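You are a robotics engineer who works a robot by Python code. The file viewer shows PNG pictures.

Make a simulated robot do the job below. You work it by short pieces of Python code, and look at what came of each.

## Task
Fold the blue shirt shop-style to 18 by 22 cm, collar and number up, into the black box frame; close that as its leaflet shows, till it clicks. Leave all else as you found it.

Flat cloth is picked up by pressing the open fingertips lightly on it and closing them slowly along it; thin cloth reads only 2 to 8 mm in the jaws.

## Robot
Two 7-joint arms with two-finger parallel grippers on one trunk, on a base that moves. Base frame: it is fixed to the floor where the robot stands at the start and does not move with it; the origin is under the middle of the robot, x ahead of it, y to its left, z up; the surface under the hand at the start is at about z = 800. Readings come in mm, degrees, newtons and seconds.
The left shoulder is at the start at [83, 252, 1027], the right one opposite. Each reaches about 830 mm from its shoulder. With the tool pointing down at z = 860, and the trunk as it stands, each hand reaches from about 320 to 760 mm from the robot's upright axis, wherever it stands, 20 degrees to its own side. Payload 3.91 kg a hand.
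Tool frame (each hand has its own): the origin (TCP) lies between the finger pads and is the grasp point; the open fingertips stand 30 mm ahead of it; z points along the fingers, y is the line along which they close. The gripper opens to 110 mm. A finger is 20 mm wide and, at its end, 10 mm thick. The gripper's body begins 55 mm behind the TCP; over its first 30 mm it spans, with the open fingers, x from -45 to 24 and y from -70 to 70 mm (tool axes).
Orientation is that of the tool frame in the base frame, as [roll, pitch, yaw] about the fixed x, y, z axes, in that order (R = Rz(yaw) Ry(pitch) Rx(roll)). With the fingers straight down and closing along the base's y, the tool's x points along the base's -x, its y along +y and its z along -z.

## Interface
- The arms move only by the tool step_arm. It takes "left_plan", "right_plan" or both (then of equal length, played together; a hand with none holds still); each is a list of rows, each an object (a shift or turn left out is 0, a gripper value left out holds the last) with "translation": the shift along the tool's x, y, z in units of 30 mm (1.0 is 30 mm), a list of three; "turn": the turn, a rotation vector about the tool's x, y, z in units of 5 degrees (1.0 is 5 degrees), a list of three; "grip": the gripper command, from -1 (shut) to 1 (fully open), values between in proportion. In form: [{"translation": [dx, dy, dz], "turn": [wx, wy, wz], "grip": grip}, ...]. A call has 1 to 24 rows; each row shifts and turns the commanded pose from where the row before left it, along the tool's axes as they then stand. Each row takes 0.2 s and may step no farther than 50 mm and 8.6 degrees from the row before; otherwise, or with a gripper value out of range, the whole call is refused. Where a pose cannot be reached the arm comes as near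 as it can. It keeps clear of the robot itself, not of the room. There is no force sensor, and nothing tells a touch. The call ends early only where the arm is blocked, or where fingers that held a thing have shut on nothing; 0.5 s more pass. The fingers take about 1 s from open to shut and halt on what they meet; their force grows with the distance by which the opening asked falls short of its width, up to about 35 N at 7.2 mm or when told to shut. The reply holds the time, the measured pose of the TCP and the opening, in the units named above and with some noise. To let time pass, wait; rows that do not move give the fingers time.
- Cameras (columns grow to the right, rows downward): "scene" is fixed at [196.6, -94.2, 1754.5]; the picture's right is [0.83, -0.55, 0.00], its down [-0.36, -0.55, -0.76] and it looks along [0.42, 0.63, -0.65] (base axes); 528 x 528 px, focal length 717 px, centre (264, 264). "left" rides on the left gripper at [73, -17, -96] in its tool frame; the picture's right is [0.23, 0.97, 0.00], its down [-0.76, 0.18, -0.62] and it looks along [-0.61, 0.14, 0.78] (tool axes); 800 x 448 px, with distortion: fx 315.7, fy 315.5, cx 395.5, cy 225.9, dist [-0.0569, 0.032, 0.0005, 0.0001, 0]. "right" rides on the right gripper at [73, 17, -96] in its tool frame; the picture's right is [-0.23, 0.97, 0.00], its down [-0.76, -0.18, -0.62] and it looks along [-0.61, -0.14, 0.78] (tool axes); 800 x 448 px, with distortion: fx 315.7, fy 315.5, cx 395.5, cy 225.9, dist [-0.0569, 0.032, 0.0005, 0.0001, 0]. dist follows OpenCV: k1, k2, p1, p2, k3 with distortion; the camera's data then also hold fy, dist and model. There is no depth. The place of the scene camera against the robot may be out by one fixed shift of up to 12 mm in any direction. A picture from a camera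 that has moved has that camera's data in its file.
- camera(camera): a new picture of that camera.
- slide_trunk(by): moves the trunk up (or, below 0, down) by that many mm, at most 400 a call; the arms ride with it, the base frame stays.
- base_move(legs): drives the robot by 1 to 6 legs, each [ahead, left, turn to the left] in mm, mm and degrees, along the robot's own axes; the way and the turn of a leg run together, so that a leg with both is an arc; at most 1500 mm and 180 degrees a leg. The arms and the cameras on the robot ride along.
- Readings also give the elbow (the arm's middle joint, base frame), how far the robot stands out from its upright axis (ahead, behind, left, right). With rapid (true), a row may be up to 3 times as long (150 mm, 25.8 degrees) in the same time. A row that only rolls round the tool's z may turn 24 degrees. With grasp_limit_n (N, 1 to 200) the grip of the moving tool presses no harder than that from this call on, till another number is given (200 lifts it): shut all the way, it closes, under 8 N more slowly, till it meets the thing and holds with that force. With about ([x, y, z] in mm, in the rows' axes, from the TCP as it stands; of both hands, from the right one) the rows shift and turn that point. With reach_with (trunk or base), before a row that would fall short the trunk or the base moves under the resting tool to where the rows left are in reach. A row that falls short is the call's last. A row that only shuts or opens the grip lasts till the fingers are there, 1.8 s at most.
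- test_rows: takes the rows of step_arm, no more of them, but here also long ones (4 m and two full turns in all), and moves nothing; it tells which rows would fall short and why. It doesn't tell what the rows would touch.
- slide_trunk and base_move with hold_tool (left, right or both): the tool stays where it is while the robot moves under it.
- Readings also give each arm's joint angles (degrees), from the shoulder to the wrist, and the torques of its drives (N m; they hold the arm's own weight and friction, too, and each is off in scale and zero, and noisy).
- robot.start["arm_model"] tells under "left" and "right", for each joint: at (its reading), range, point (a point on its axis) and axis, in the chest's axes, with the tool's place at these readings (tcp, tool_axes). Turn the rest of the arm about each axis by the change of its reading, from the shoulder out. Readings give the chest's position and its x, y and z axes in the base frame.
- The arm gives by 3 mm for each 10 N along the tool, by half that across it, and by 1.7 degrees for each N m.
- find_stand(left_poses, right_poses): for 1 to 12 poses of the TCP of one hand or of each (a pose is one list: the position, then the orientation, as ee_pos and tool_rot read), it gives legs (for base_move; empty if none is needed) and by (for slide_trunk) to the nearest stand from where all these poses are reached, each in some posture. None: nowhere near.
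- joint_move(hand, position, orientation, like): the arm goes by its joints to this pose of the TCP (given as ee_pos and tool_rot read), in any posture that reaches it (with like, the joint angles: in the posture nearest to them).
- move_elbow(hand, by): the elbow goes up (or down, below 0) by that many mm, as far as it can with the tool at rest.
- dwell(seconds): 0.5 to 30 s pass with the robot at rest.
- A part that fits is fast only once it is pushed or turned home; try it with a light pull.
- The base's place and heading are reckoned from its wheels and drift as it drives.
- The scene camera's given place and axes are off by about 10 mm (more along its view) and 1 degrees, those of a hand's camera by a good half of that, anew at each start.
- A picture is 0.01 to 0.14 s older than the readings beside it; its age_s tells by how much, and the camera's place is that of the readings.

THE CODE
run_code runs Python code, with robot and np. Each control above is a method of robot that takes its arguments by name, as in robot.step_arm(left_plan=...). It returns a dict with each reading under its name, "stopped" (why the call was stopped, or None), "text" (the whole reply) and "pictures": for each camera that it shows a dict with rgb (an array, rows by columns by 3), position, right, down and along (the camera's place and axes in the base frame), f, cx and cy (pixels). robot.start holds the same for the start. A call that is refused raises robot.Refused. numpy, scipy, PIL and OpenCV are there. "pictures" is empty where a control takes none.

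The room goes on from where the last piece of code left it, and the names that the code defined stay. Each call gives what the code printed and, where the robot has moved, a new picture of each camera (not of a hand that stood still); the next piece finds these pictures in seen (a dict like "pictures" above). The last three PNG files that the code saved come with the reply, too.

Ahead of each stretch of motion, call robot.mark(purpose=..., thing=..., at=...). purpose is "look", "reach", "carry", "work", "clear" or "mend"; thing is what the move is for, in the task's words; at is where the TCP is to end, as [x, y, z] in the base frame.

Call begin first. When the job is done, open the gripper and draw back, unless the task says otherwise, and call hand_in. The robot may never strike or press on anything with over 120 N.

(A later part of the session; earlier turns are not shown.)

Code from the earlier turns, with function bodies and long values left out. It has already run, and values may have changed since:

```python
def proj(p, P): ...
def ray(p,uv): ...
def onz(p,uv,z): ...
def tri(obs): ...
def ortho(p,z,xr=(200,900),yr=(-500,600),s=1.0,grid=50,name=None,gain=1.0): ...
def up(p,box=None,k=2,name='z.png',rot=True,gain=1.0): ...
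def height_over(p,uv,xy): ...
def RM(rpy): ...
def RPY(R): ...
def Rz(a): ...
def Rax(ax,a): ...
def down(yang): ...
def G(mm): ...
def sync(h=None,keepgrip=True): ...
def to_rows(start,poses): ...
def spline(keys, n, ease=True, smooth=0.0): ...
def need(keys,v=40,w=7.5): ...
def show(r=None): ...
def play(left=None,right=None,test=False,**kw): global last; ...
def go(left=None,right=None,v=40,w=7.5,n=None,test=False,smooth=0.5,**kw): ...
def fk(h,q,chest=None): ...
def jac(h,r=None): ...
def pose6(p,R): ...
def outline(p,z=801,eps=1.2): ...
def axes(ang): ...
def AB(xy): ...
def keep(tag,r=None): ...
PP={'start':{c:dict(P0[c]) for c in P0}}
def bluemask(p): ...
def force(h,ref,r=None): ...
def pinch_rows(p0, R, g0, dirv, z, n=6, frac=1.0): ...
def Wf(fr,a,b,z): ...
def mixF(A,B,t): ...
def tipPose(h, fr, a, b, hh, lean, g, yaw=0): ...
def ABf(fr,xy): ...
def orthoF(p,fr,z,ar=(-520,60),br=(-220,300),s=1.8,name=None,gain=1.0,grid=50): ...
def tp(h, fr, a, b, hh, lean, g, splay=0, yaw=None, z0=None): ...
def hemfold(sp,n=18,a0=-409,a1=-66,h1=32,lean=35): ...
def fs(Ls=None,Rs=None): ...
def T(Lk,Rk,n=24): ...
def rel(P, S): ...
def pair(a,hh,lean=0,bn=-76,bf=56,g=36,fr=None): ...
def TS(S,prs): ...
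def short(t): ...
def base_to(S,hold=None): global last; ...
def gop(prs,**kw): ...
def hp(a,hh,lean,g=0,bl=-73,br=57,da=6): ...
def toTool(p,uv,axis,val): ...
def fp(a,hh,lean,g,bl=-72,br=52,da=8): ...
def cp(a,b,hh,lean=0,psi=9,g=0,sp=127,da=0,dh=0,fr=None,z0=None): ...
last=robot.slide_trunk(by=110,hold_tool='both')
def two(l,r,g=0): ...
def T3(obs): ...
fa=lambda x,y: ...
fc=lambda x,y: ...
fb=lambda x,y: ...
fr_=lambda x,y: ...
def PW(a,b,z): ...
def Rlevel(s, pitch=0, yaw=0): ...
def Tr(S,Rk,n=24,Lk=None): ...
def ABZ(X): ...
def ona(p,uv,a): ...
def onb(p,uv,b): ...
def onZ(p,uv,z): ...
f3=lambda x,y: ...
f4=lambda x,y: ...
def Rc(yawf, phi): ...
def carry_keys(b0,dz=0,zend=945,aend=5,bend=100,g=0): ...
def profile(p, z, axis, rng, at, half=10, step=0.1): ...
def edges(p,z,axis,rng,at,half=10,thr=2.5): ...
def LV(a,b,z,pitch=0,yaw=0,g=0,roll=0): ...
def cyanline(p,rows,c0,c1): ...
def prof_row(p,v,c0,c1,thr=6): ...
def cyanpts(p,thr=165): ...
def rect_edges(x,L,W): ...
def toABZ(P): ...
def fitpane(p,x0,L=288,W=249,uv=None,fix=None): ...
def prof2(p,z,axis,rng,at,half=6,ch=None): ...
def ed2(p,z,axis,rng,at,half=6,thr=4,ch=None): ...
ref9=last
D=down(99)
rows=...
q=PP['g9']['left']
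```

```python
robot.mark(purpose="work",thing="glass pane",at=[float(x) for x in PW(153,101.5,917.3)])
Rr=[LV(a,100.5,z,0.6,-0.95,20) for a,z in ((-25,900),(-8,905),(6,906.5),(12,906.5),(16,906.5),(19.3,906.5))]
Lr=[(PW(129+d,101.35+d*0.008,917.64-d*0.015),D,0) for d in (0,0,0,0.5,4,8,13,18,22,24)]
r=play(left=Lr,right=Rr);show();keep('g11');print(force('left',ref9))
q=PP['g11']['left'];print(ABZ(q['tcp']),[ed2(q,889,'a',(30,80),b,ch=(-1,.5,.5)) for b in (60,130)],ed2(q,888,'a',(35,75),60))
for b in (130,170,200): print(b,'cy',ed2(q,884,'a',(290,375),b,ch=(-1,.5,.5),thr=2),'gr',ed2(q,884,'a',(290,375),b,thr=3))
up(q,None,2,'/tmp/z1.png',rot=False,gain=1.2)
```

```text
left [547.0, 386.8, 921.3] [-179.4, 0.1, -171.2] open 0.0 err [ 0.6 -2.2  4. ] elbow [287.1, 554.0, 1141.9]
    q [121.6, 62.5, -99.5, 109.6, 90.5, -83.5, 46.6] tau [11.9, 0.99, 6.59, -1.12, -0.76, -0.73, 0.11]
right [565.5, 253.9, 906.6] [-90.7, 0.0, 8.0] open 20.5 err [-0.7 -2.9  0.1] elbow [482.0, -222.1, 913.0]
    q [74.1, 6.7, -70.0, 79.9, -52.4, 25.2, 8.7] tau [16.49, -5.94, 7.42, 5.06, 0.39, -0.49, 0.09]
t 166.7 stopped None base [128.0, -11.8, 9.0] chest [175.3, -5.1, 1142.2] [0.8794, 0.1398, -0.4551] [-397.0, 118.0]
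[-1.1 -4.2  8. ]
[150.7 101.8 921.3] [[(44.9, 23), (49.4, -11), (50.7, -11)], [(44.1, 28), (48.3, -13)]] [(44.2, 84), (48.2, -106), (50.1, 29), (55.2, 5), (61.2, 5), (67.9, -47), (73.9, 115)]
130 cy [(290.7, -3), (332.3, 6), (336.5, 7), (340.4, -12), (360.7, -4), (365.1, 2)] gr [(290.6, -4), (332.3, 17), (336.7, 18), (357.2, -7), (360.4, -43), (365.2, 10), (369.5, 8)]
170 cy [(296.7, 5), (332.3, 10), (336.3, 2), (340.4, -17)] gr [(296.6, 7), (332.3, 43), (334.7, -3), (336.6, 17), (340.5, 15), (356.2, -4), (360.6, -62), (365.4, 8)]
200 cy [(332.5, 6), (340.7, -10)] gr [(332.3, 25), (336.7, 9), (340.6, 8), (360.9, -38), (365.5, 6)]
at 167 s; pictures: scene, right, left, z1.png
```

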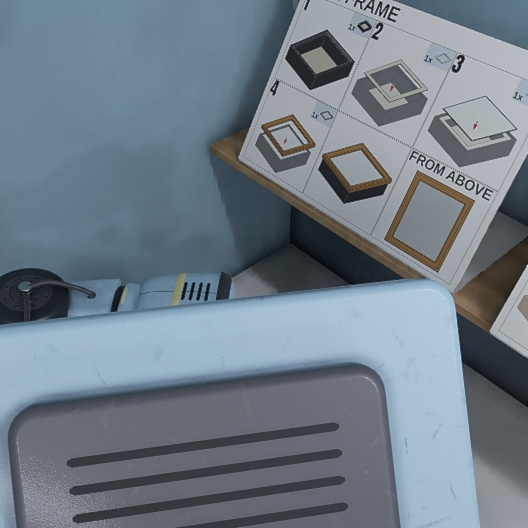

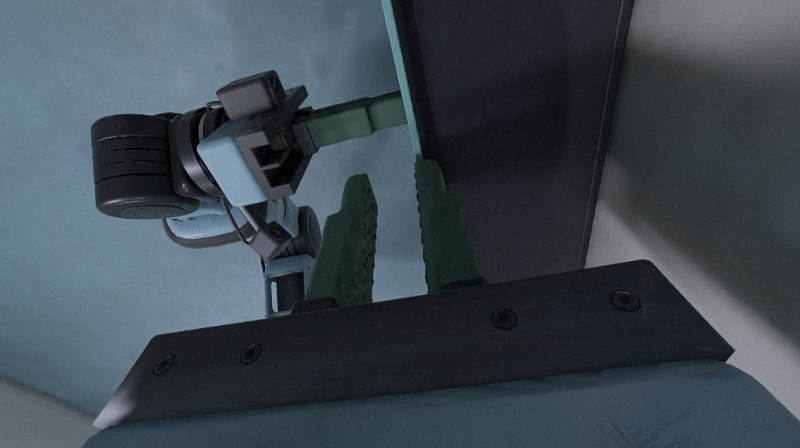

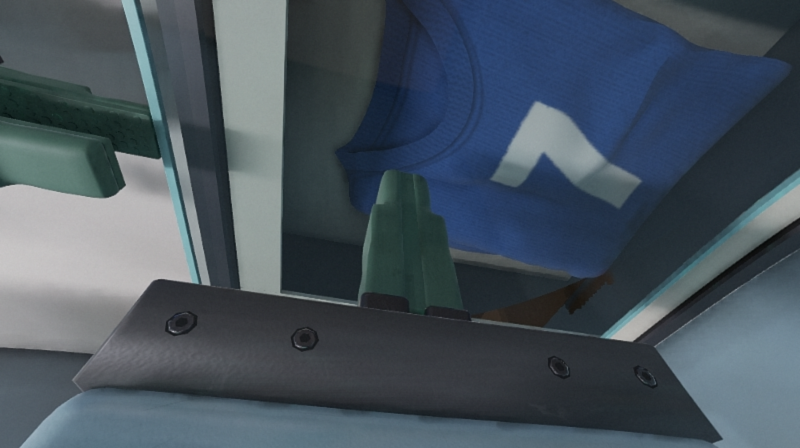

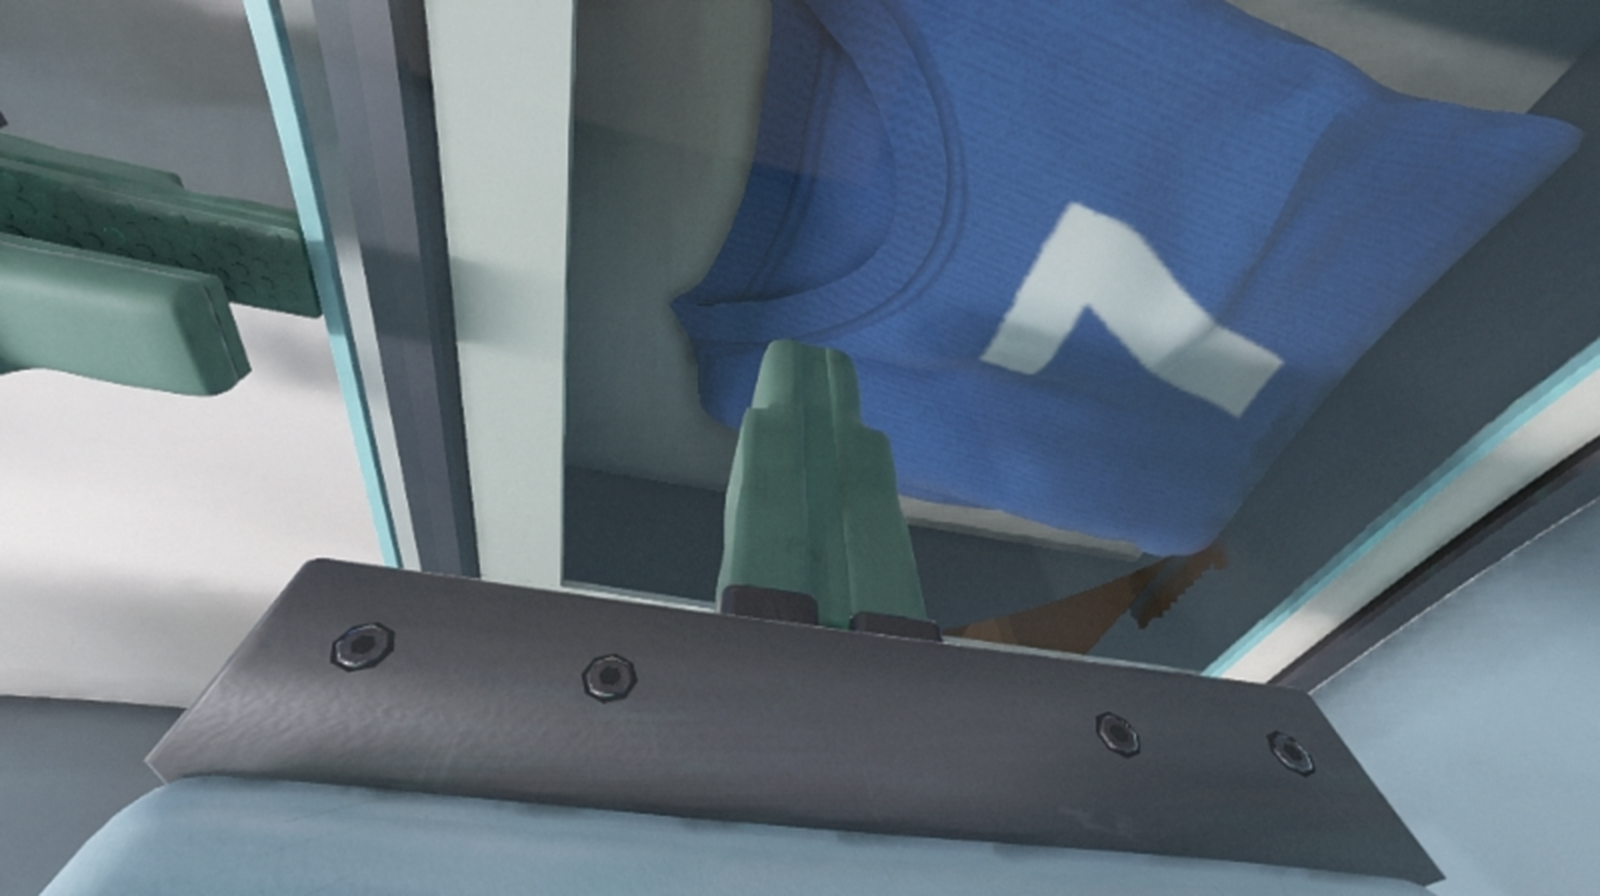

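```python
p=PP['g1']['left']
for uv_ in ((545,330),(650,215),(799,53)): print(np.round(onZ(p,uv_,803),1))
q=PP['g11']['left']
for b in (130,170,200): print(b,ed2(q,887,'a',(350,390),b,thr=2),ed2(PP['g9']['left'],887,'a',(350,390),b,thr=2))
Lk=[(PW(158,101.5,940),D,0),(PW(360,101.5,945),D,0),(PW(396,101.5,935),D,0),(PW(396,101.5,900),D,0)]
go(left=Lk,test=True);
```

```text
[544.4 400.2 803. ]
[545.4 116.9 803. ]
[536.8 -80.6 803. ]
130 [(352.2, -7), (355.3, -45), (357.6, 2), (360.0, 10), (364.2, 8), (375.8, 39), (377.7, -13), (381.1, 2), (383.1, 2), (384.8, 2)] [(352.3, 9), (357.0, 10), (368.8, 10), (373.5, 2), (376.8, 2), (380.1, 2), (383.3, 2), (386.5, 2), (389.2, 2)]
170 [(351.6, -4), (355.5, -64), (360.2, 8), (376.0, 38), (377.9, -16), (383.2, 2), (386.3, 3), (387.9, 3)] [(352.5, 13), (369.2, 29)]
200 [(355.8, -19), (360.3, 3), (376.2, 16), (378.2, -5), (380.5, 3), (384.9, 5), (386.1, 5)] [(352.6, 12), (357.6, -2), (369.4, 27)]
every row is in reach
at 167 s; pictures: scene
```

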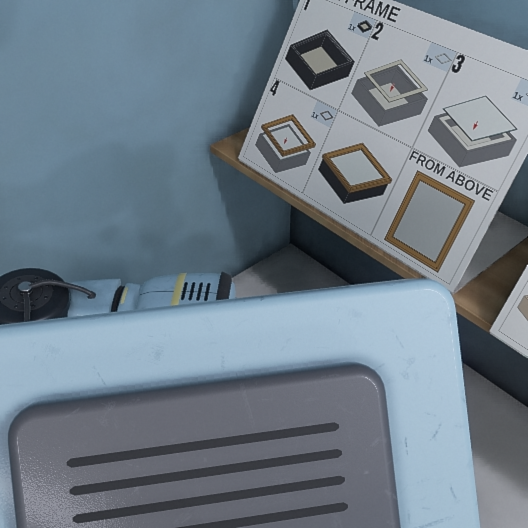

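```python
robot.mark(purpose="mend",thing="black box frame",at=[float(x) for x in PW(392,101.5,903)])
Lk=[(PW(156,101.5,936),D,0),(PW(200,101.5,944),D,0),(PW(370,101.5,944),D,0),(PW(396,101.5,932),D,0),(PW(393,101.5,903),D,0)]
r=go(left=Lk,v=38);show();keep('g12');ref12=last
q=PP['g12']['left'];print(ABZ(q['tcp']))
def farscan(q):
    for b in (50,150): print(b,'cy',ed2(q,884,'a',(310,385),b,ch=(-1,.5,.5),thr=4),'gr',ed2(q,884,'a',(310,385),b,thr=4))
farscan(q)
up(q,None,2,'/tmp/z1.png',rot=False,gain=1.2)
```

```text
left [508.7, 626.3, 903.3] [-179.8, 0.0, -171.0] open 0.0 err [-0.1  0.3  0.3] elbow [206.0, 576.9, 1131.1]
    q [117.0, 77.0, -97.1, 82.3, 91.1, -82.9, 5.2] tau [12.16, 0.44, 9.22, 0.21, -0.11, -0.14, 0.1]
right [566.0, 254.0, 906.4] [-90.7, 0.0, 8.1] open 20.5 err [-0.2 -2.8 -0.1] elbow [482.0, -221.9, 913.9]
    q [73.9, 6.7, -70.0, 79.7, -52.4, 25.4, 8.5] tau [15.98, -6.93, 6.91, 4.54, 0.39, -0.47, 0.08]
t 169.1 stopped None base [128.1, -11.9, 9.0] chest [175.4, -4.8, 1143.5] [0.88, 0.1396, -0.454] [-397.0, 118.0]
[393.3 101.5 903.3]
50 cy [(313.8, 9), (332.8, 9), (336.7, -26), (340.1, -5), (362.8, 5)] gr [(313.7, 15), (332.5, 95), (336.5, -81), (340.0, 60), (360.8, -7), (362.7, -91), (377.0, -11)]
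150 cy [(331.3, 24), (335.6, -25), (339.4, -5), (361.9, 4)] gr [(331.3, 95), (335.4, -74), (337.5, 12), (339.4, 64), (359.4, -6), (361.8, -88), (376.3, 10)]
at 169 s; pictures: scene, left, z1.png
```

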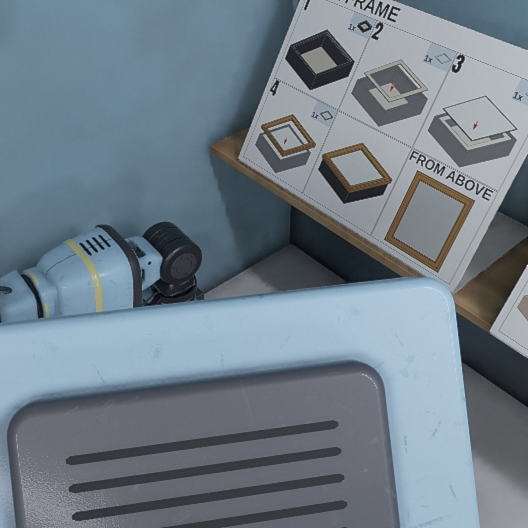

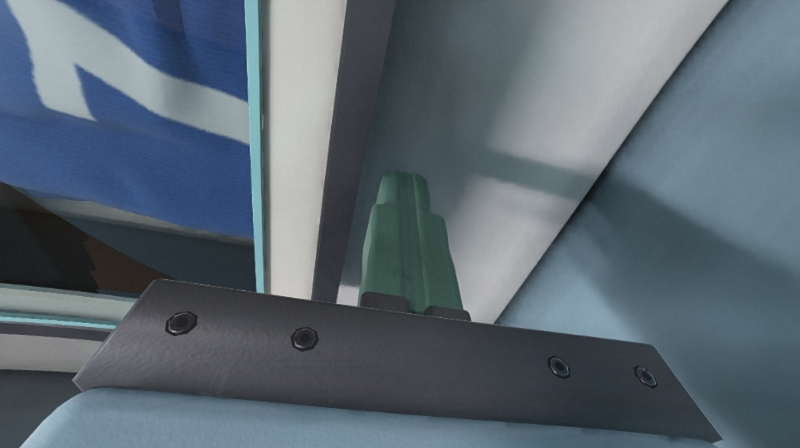

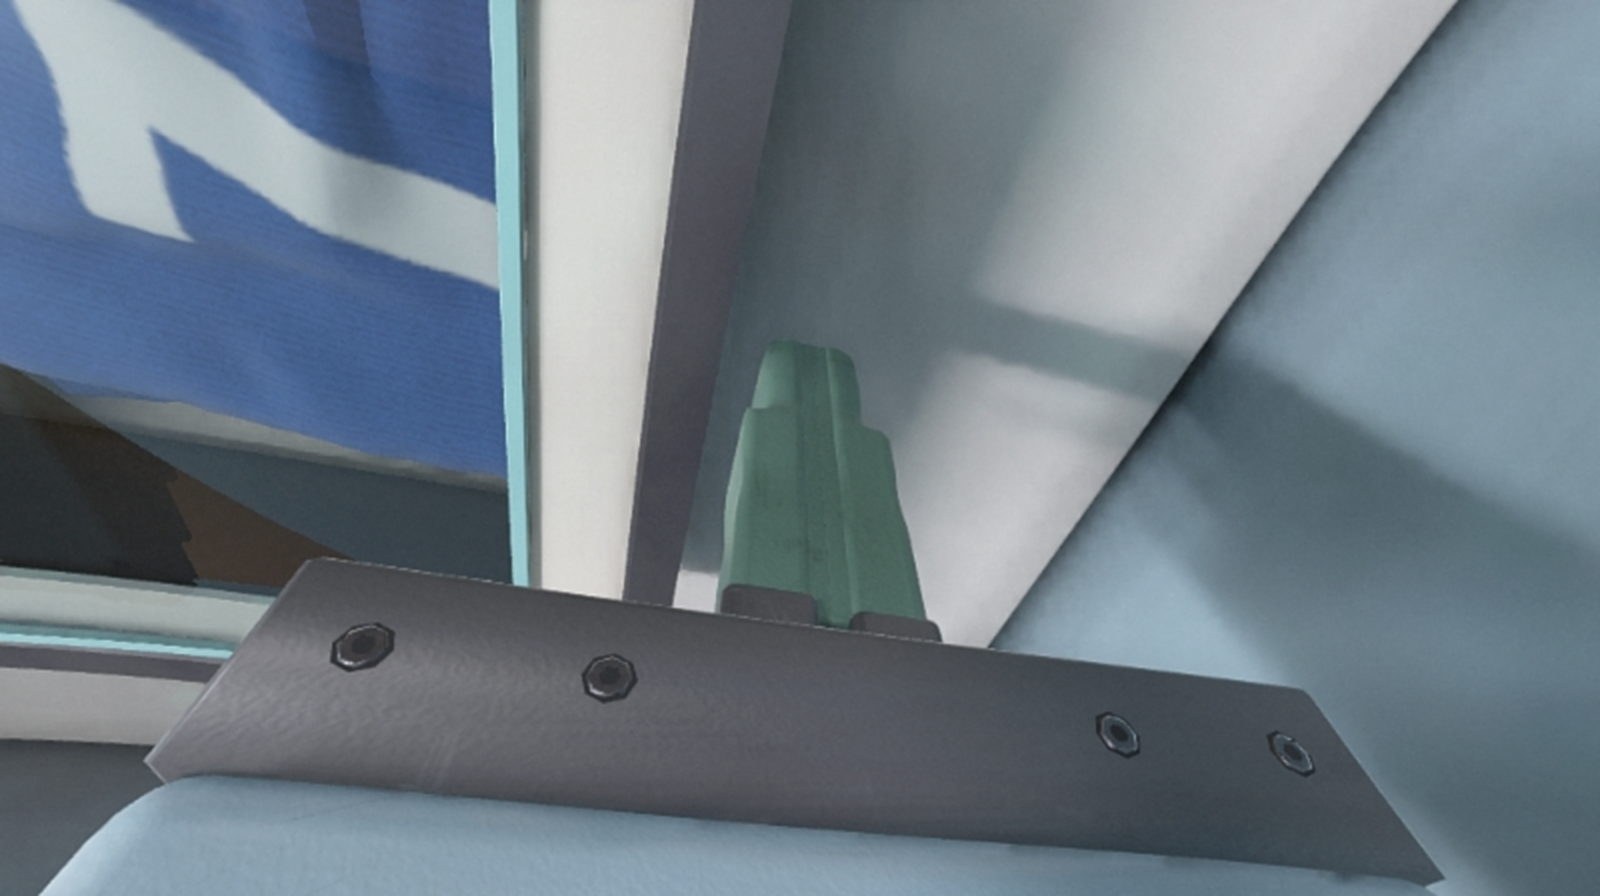

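```python
up(q,(225,0,345,150),9,'/tmp/z1.png',rot=False,gain=1.1)
up(q,(0,270,160,360),9,'/tmp/z2.png',rot=False,gain=1.3)
print(ABZ(q['position']))
```

```text
[376.2  29.1 998.7]
at 169 s; pictures: z1.png, z2.png
```

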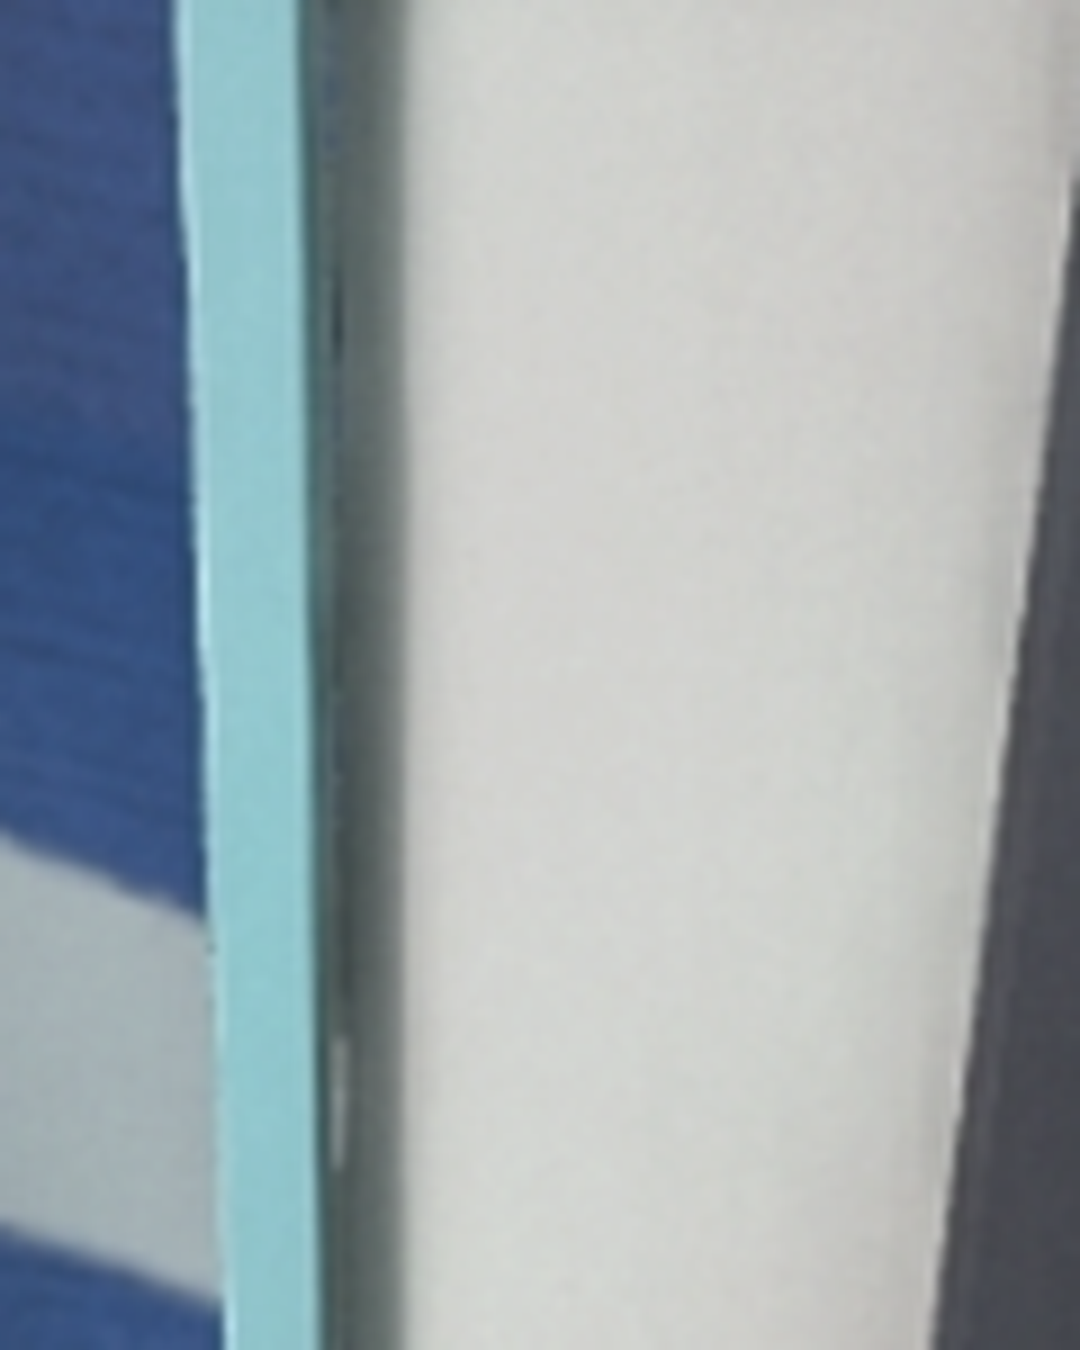

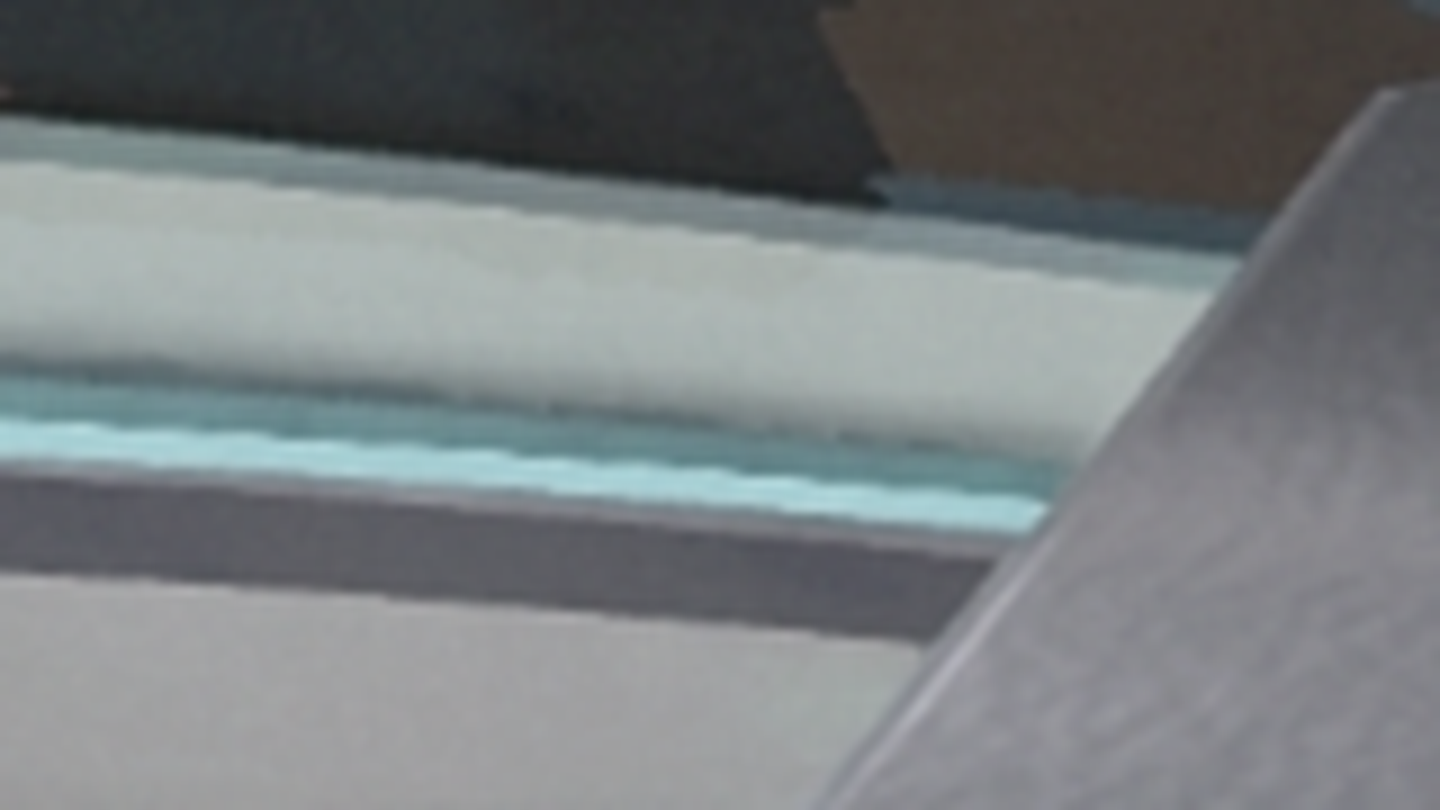

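```python
robot.mark(purpose="mend",thing="black box frame",at=[float(x) for x in PW(379,101.5,903)])
r=play(left=[(PW(a,101.5,903),D,0) for a in (389,385,381,377.5)]);show();keep('g13')
print(force('left',ref12),force('right',ref12))
q=PP['g13']['left'];print(ABZ(q['tcp']));farscan(q)
up(q,(225,0,445,250),5,'/tmp/z1.png',rot=False,gain=1.1)
```

```text
left [510.1, 615.4, 903.9] [179.7, 0.1, -170.8] open 0.0 err [-1.1  4.7  0.9] elbow [205.9, 576.9, 1135.0]
    q [121.7, 77.0, -102.3, 85.0, 91.4, -82.1, 8.0] tau [10.43, -4.38, 9.0, 3.26, 1.95, 0.19, 0.09]
right [565.6, 254.3, 905.7] [-90.8, 0.0, 8.1] open 20.5 err [-0.6 -2.5 -0.8] elbow [482.9, -223.0, 913.1]
    q [74.2, 6.9, -70.1, 80.0, -52.5, 25.2, 8.8] tau [16.72, -6.87, 6.69, 5.17, 0.36, -0.62, 0.15]
t 170.5 stopped None base [128.0, -11.8, 9.0] chest [175.2, -4.0, 1142.0] [0.8791, 0.1394, -0.4559] [-397.0, 118.0]
[-4.   9.7  5. ] [ 0.6  1.2 -1.1]
[382.3 101.1 903.9]
50 cy [(310.6, 9), (333.6, 9), (337.5, -29), (340.6, -5), (363.2, 4)] gr [(310.5, 13), (333.2, 94), (337.3, -74), (340.6, 64), (363.1, -79), (364.9, -9)]
150 cy [(332.2, 22), (336.6, -23), (339.8, -5), (362.5, 4), (375.3, 5)] gr [(332.2, 96), (336.4, -56), (339.9, 63), (360.3, -7), (362.4, -73), (364.2, -11), (375.8, 30), (378.2, -20)]
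at 170 s; pictures: scene, left, z1.png
```

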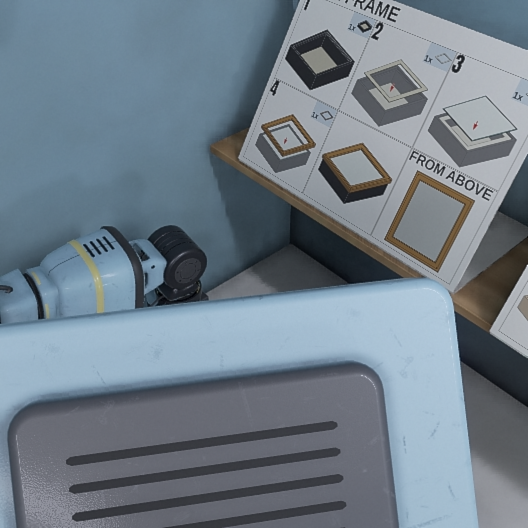

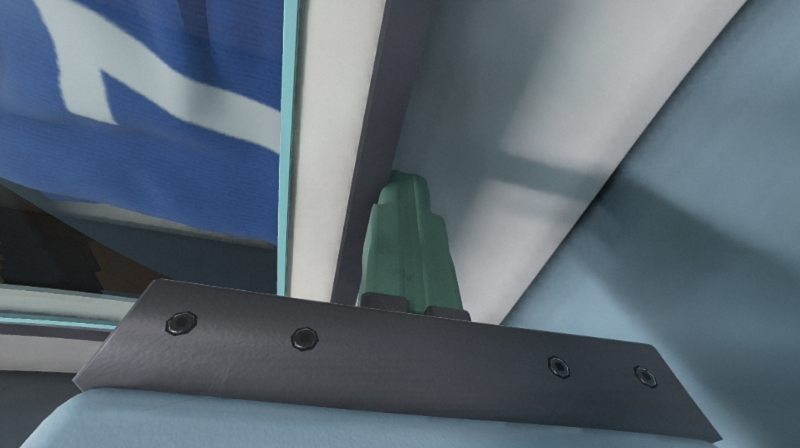

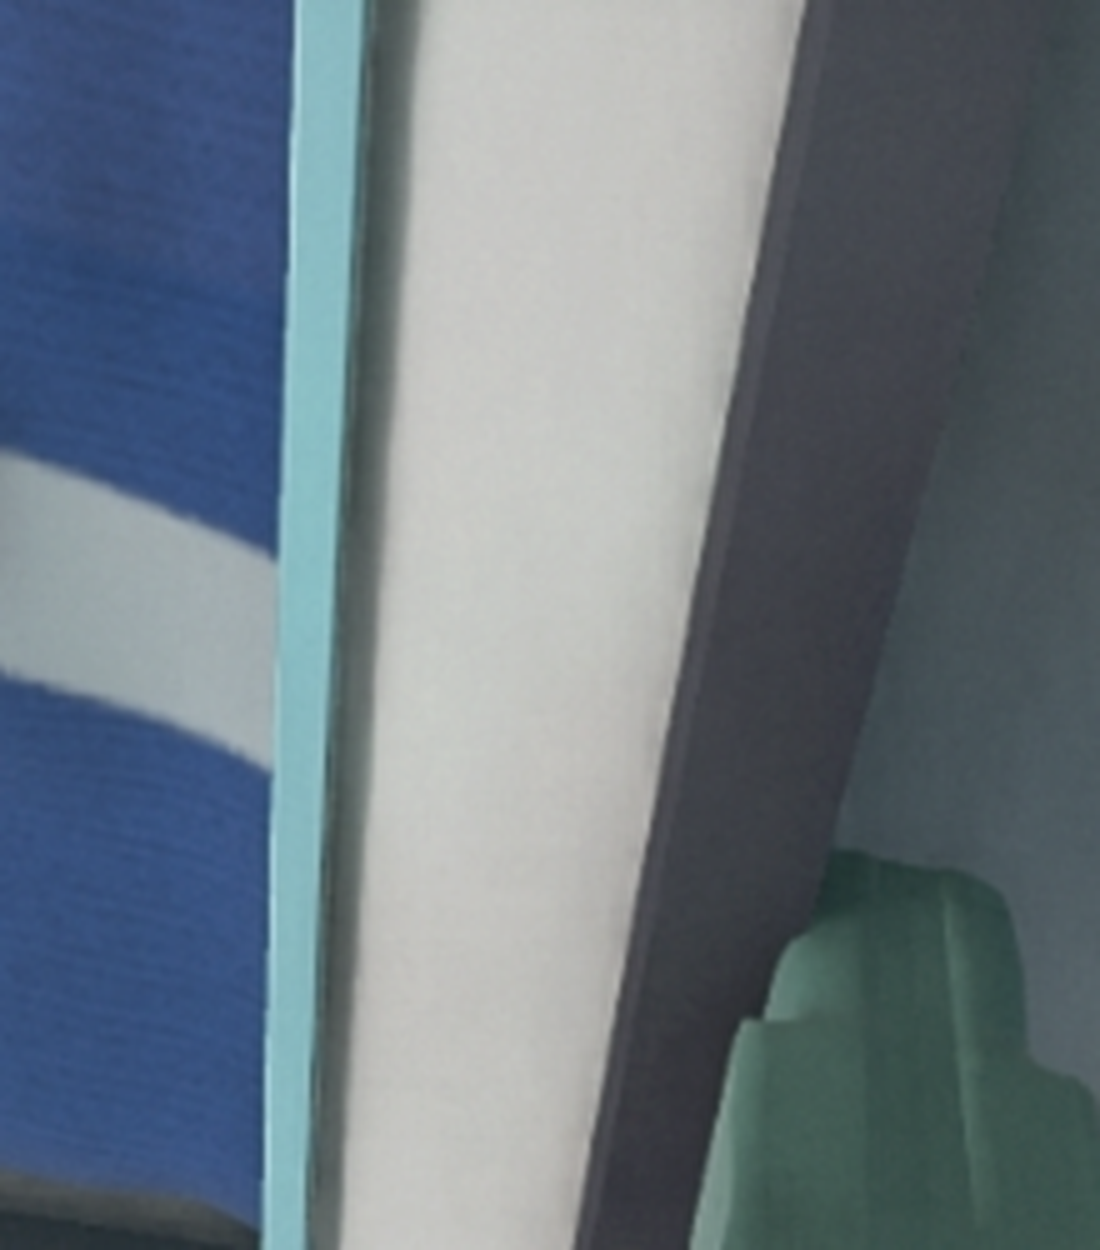

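```python
r=play(left=[(PW(a,101.5,903),D,0) for a in (375,372,369.5)],right=[LV(a,100.5,906.5,0.6,-0.95,20) for a in (21,23,24.3)]);show();keep('g14')
print(force('left',ref12),force('right',ref12))
q=PP['g14']['left'];print(ABZ(q['tcp']),ABZ(last['right_ee_pos']));farscan(q)
up(q,(225,0,445,250),5,'/tmp/z1.png',rot=False,gain=1.1)
up(PP['g14']['right'],(340,0,480,220),5,'/tmp/z2.png',rot=False,gain=1.5)
```

```text
left [511.4, 608.9, 903.9] [179.4, 0.2, -170.7] open 0.0 err [-1.   6.1  0.9] elbow [207.1, 577.0, 1135.1]
    q [121.5, 77.0, -102.1, 86.4, 90.8, -82.2, 9.6] tau [9.66, -6.5, 8.77, 4.51, 3.02, 0.04, 0.09]
right [566.2, 257.4, 905.5] [-91.0, 0.1, 8.0] open 20.5 err [ 0.7 -4.3 -1. ] elbow [482.9, -220.0, 914.1]
    q [74.5, 6.4, -70.3, 79.4, -52.6, 25.0, 9.0] tau [16.56, -10.16, 5.27, 5.85, 0.29, -0.54, 0.14]
t 171.3 stopped None base [128.1, -11.8, 9.0] chest [175.4, -4.0, 1142.1] [0.8791, 0.139, -0.4559] [-397.0, 118.0]
[-4.9 14.5  6.8] [ 2.  -6.5 -0.3]
[375.7 101.4 903.9] [ 19.9 100.6 905.5]
50 cy [(331.4, -21), (337.0, 34), (341.1, -33), (343.9, -6), (356.8, 6)] gr [(331.5, 92), (333.2, 5), (334.8, -5), (336.8, 11), (337.6, -4), (341.0, -80), (344.0, 67), (356.7, -87), (358.5, -7)]
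150 cy [(335.6, 27), (339.8, -27), (342.9, -5), (356.1, 5), (369.1, 6)] gr [(330.4, 102), (332.1, 5), (334.1, -6), (335.6, 13), (339.7, -69), (343.0, 63), (353.9, -6), (356.0, -82), (357.8, -11), (369.2, 31), (371.6, -22)]
at 171 s; pictures: scene, right, left, z1.png, z2.png
```

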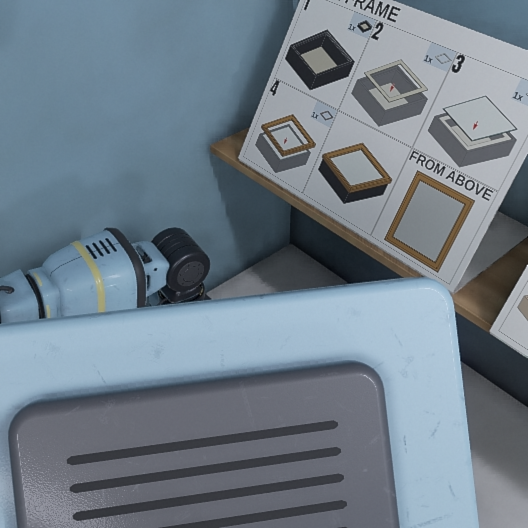

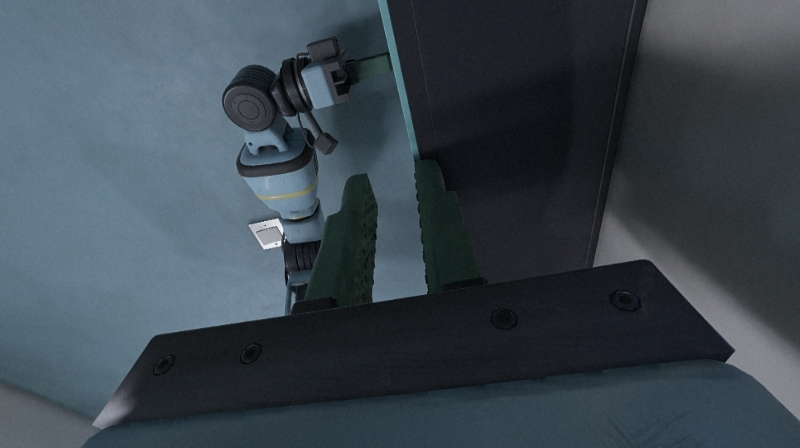

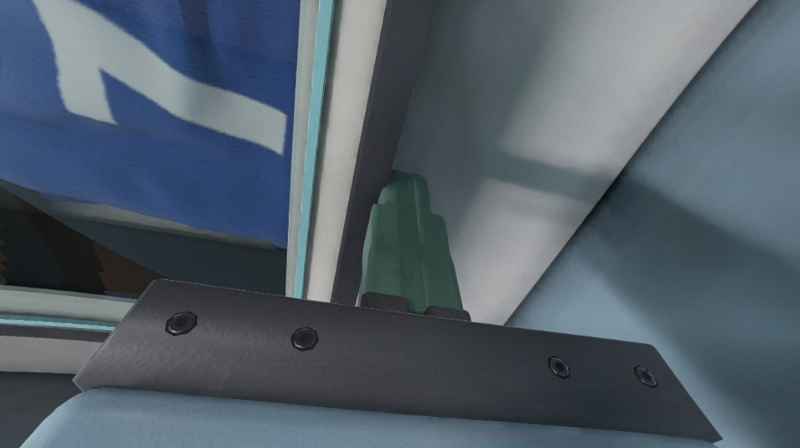

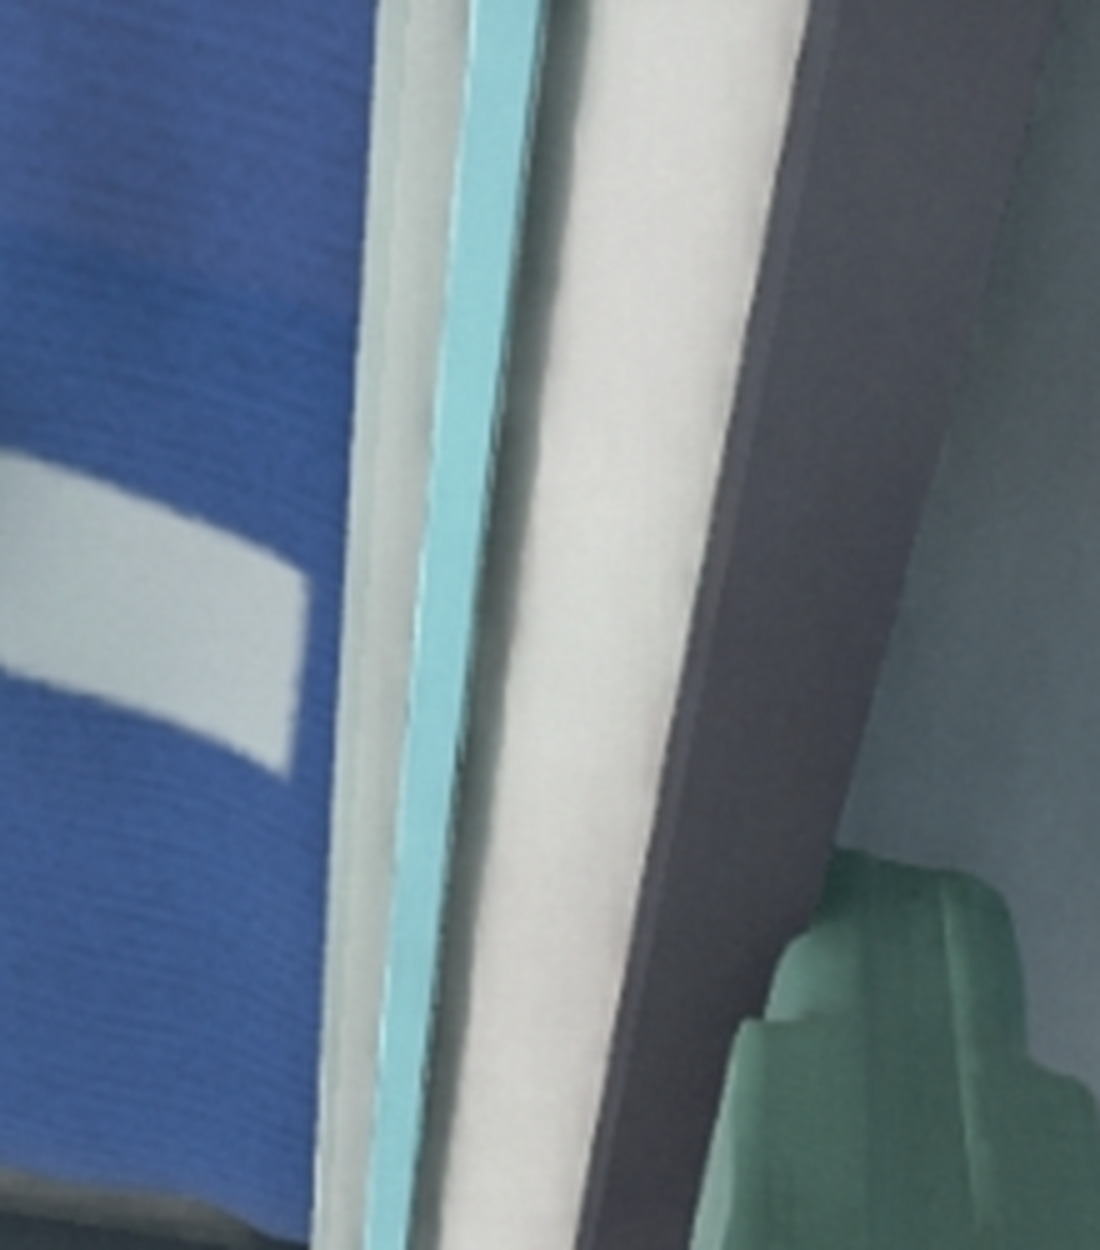

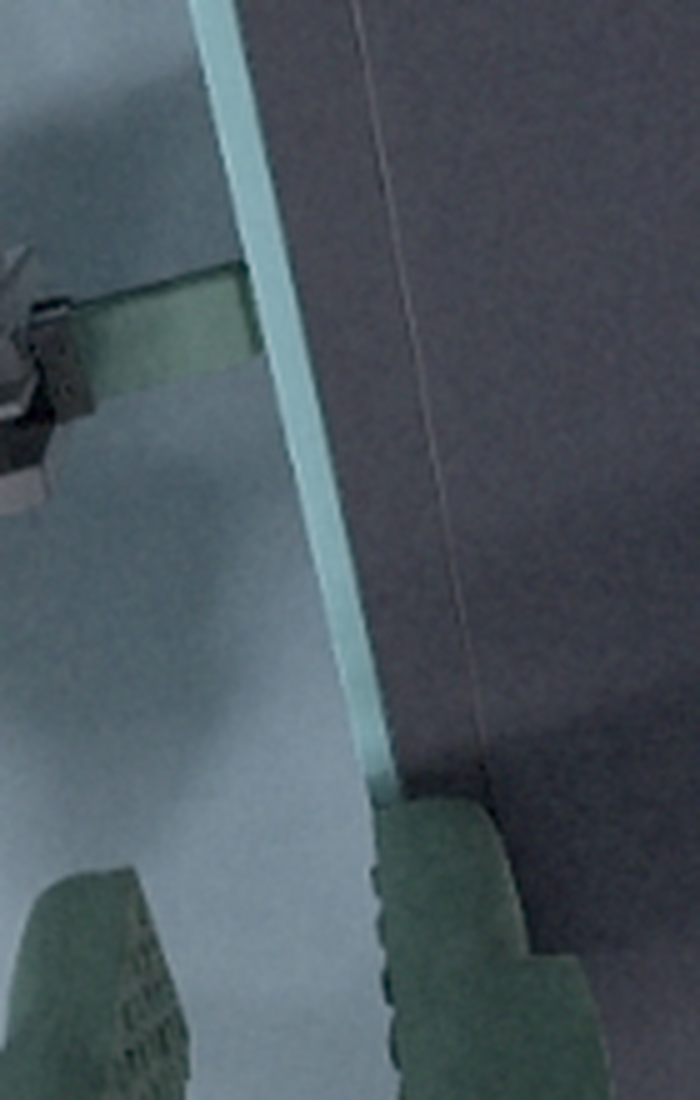

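```python
robot.mark(purpose="work",thing="glass pane",at=[float(x) for x in PW(322,101.7,915.3)])
Lr=[(PW(a,101.5,z),D,0) for a,z in ((381,904),(385,916),(380,930),(355,936),(322,933),(305,925),(303,918.5),(303,915.4),(306,915.3),(311,915.3),(316,915.2),(320,915.1),(322,915.1))]
Rr=[LV(a,100.5,906.5,0.6,-0.95,20) for a in (18,10,0,-8)]
r=play(left=Lr,right=Rr);show();keep('g15')
print(force('left',ref12))
q=PP['g15']['left'];print(ABZ(q['tcp']));farscan(q)
up(q,None,2,'/tmp/z1.png',rot=False,gain=1.1)
up(PP['g15']['right'],(340,0,480,220),5,'/tmp/z2.png',rot=False,gain=1.5)
```

```text
left [520.8, 553.6, 918.4] [-179.6, 0.3, -171.1] open 0.0 err [ 0.9 -2.3  3.3] elbow [212.9, 576.0, 1134.1]
    q [119.9, 75.9, -97.6, 94.4, 90.6, -84.6, 18.3] tau [9.37, 1.45, 7.19, -0.9, -0.7, -0.38, 0.06]
right [569.0, 227.7, 905.6] [-90.7, -0.1, 8.0] open 20.5 err [-1.5 -2.1 -0.9] elbow [481.8, -246.9, 911.0]
    q [73.4, 10.9, -69.4, 83.8, -52.0, 25.8, 8.9] tau [16.38, -4.46, 7.1, 4.4, 0.38, -0.47, 0.11]
t 174.3 stopped None base [128.1, -11.9, 9.0] chest [175.3, -5.1, 1142.3] [0.8792, 0.1395, -0.4556] [-397.0, 118.0]
[-0.3 -3.1  6.7]
[319.6 102.  918.4]
50 cy [(330.8, -13), (353.0, 21), (357.9, -30)] gr [(328.4, -4), (331.1, 101), (351.3, -8), (352.5, -11), (353.8, 31), (357.7, -53), (360.2, -30), (372.8, 24)]
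150 cy [(311.8, 4)] gr [(311.7, 54), (315.2, -28), (317.3, -5), (372.6, 30)]
at 174 s; pictures: scene, right, left, z1.png, z2.png
```

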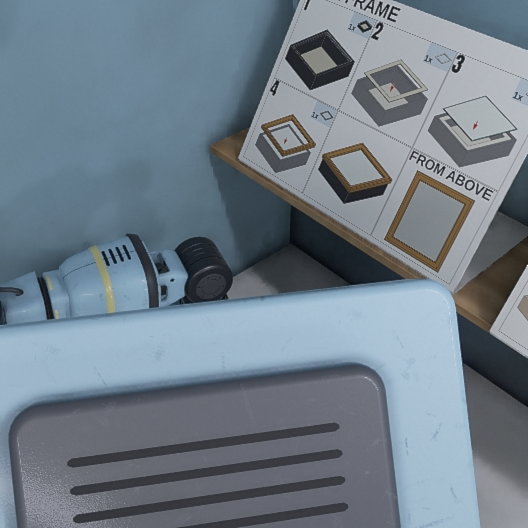

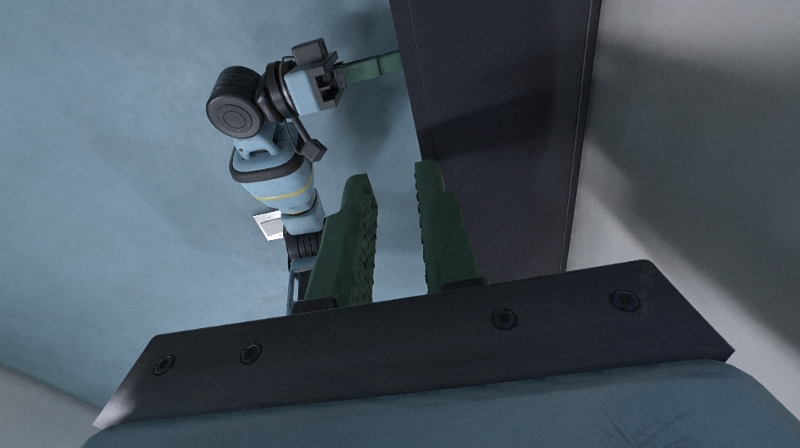

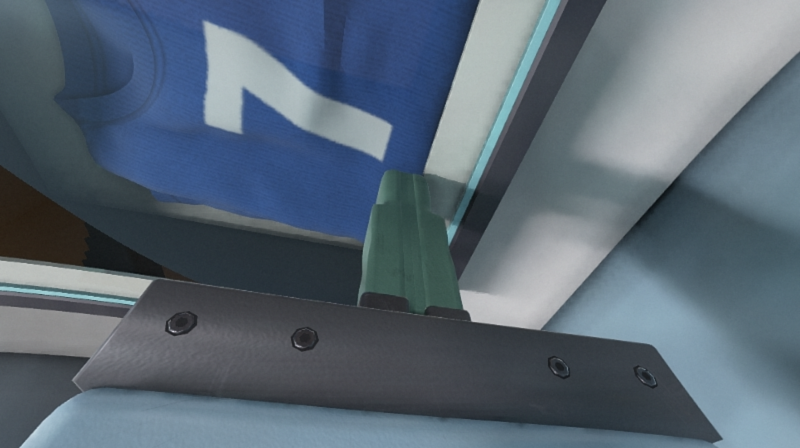

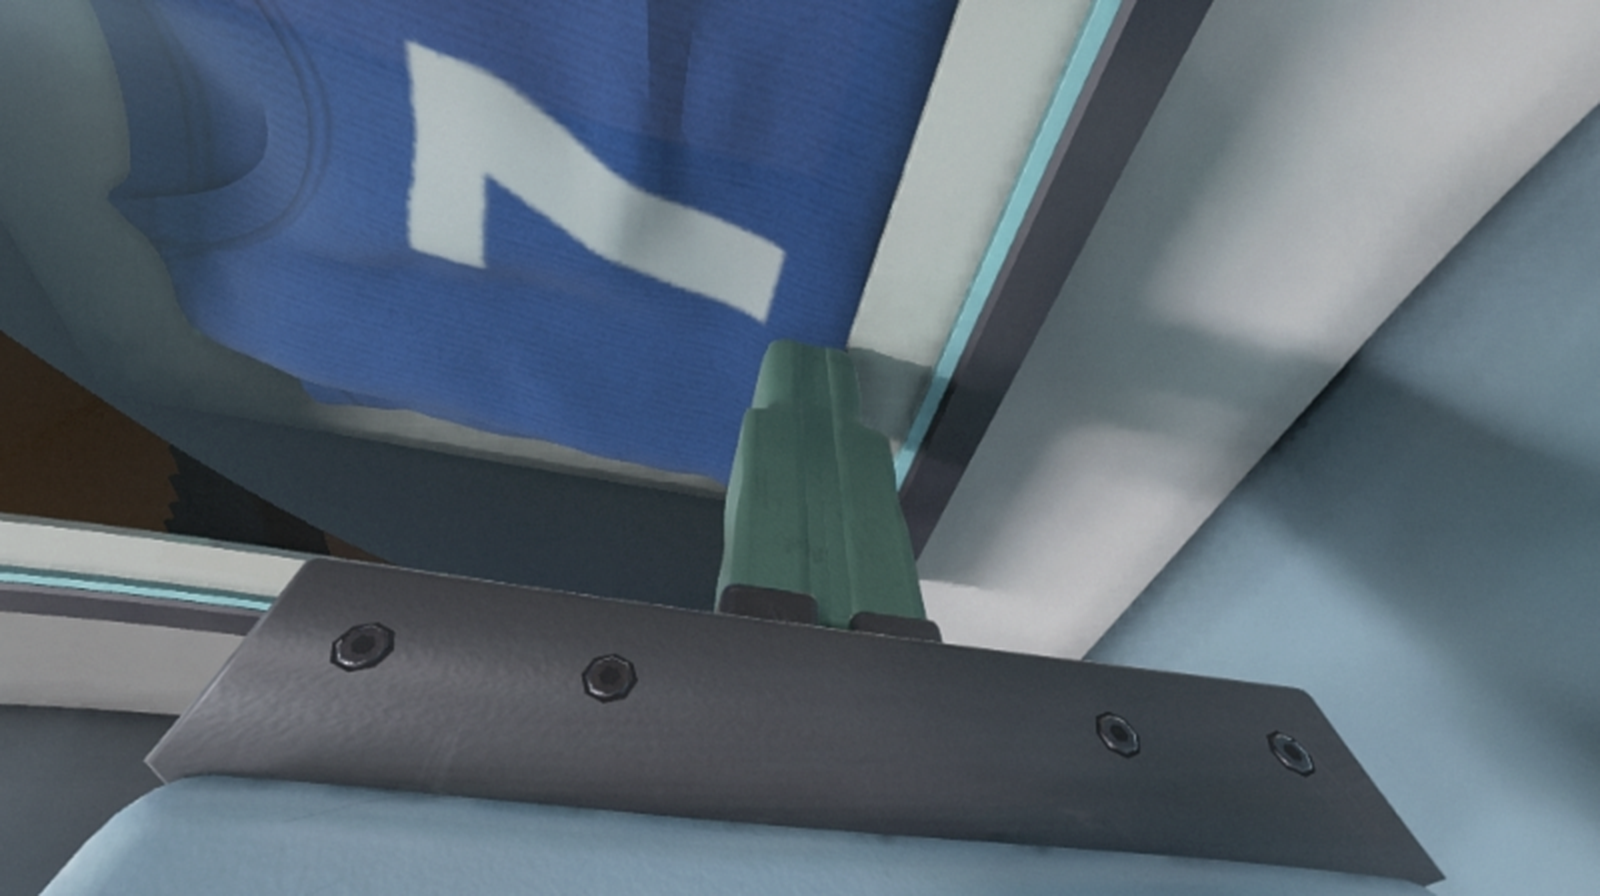

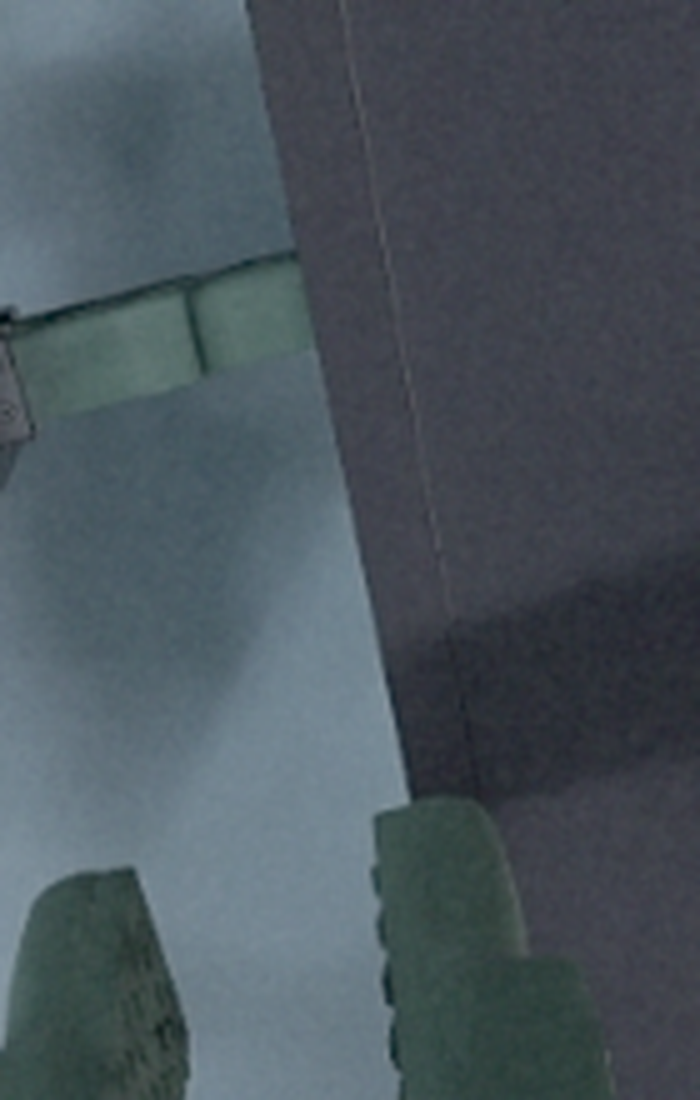

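```python
p=PP['r1']['right']
def zz(u,v): return (440+u/5,v/5)
pts={'top back near':zz(570,1128),'top front near':zz(415,1145),'bot back near':zz(147,12),'bot front near':zz(57,35),'front mid':zz(225,600),'back mid':zz(348,530),'front low':zz(385,1085)}
for k,uv_ in pts.items(): print(k,[np.round(ona(p,uv_,a),1) for a in (-535,-540,-545)])
up(PP['g1']['right'],(430,0,560,290),5,'/tmp/z1.png',rot=False,gain=1.3)
up(PP['r0']['right'],(500,0,800,260),5,'/tmp/z2.png',rot=False,gain=1.3)
up(PP['g2']['right'],(520,0,800,290),4,'/tmp/z3.png',rot=False,gain=1.3)
```

```text
top back near [array([-535. ,  202.5, 1152.1]), array([-540. ,  204.3, 1150.1]), array([-545. ,  206.1, 1148. ])]
top front near [array([-535. ,  179.1, 1150.5]), array([-540. ,  180.4, 1148.4]), array([-545. ,  181.7, 1146.3])]
bot back near [array([-535. ,  201.7,  836.9]), array([-540. ,  203.5,  828.3]), array([-545. ,  205.3,  819.7])]
bot front near [array([-535. ,  179.2,  836.5]), array([-540. ,  180.5,  827.9]), array([-545. ,  181.8,  819.3])]
front mid [array([-535. ,  176.1, 1031.9]), array([-540. ,  177.3, 1027.4]), array([-545. ,  178.6, 1022.8])]
back mid [array([-535. ,  202.4, 1021. ]), array([-540. ,  204.2, 1016.2]), array([-545. ,  206. , 1011.4])]
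front low [array([-535. ,  177.4, 1139.3]), array([-540. ,  178.7, 1137. ]), array([-545. ,  179.9, 1134.6])]
at 174 s; pictures: z1.png, z2.png, z3.png
```

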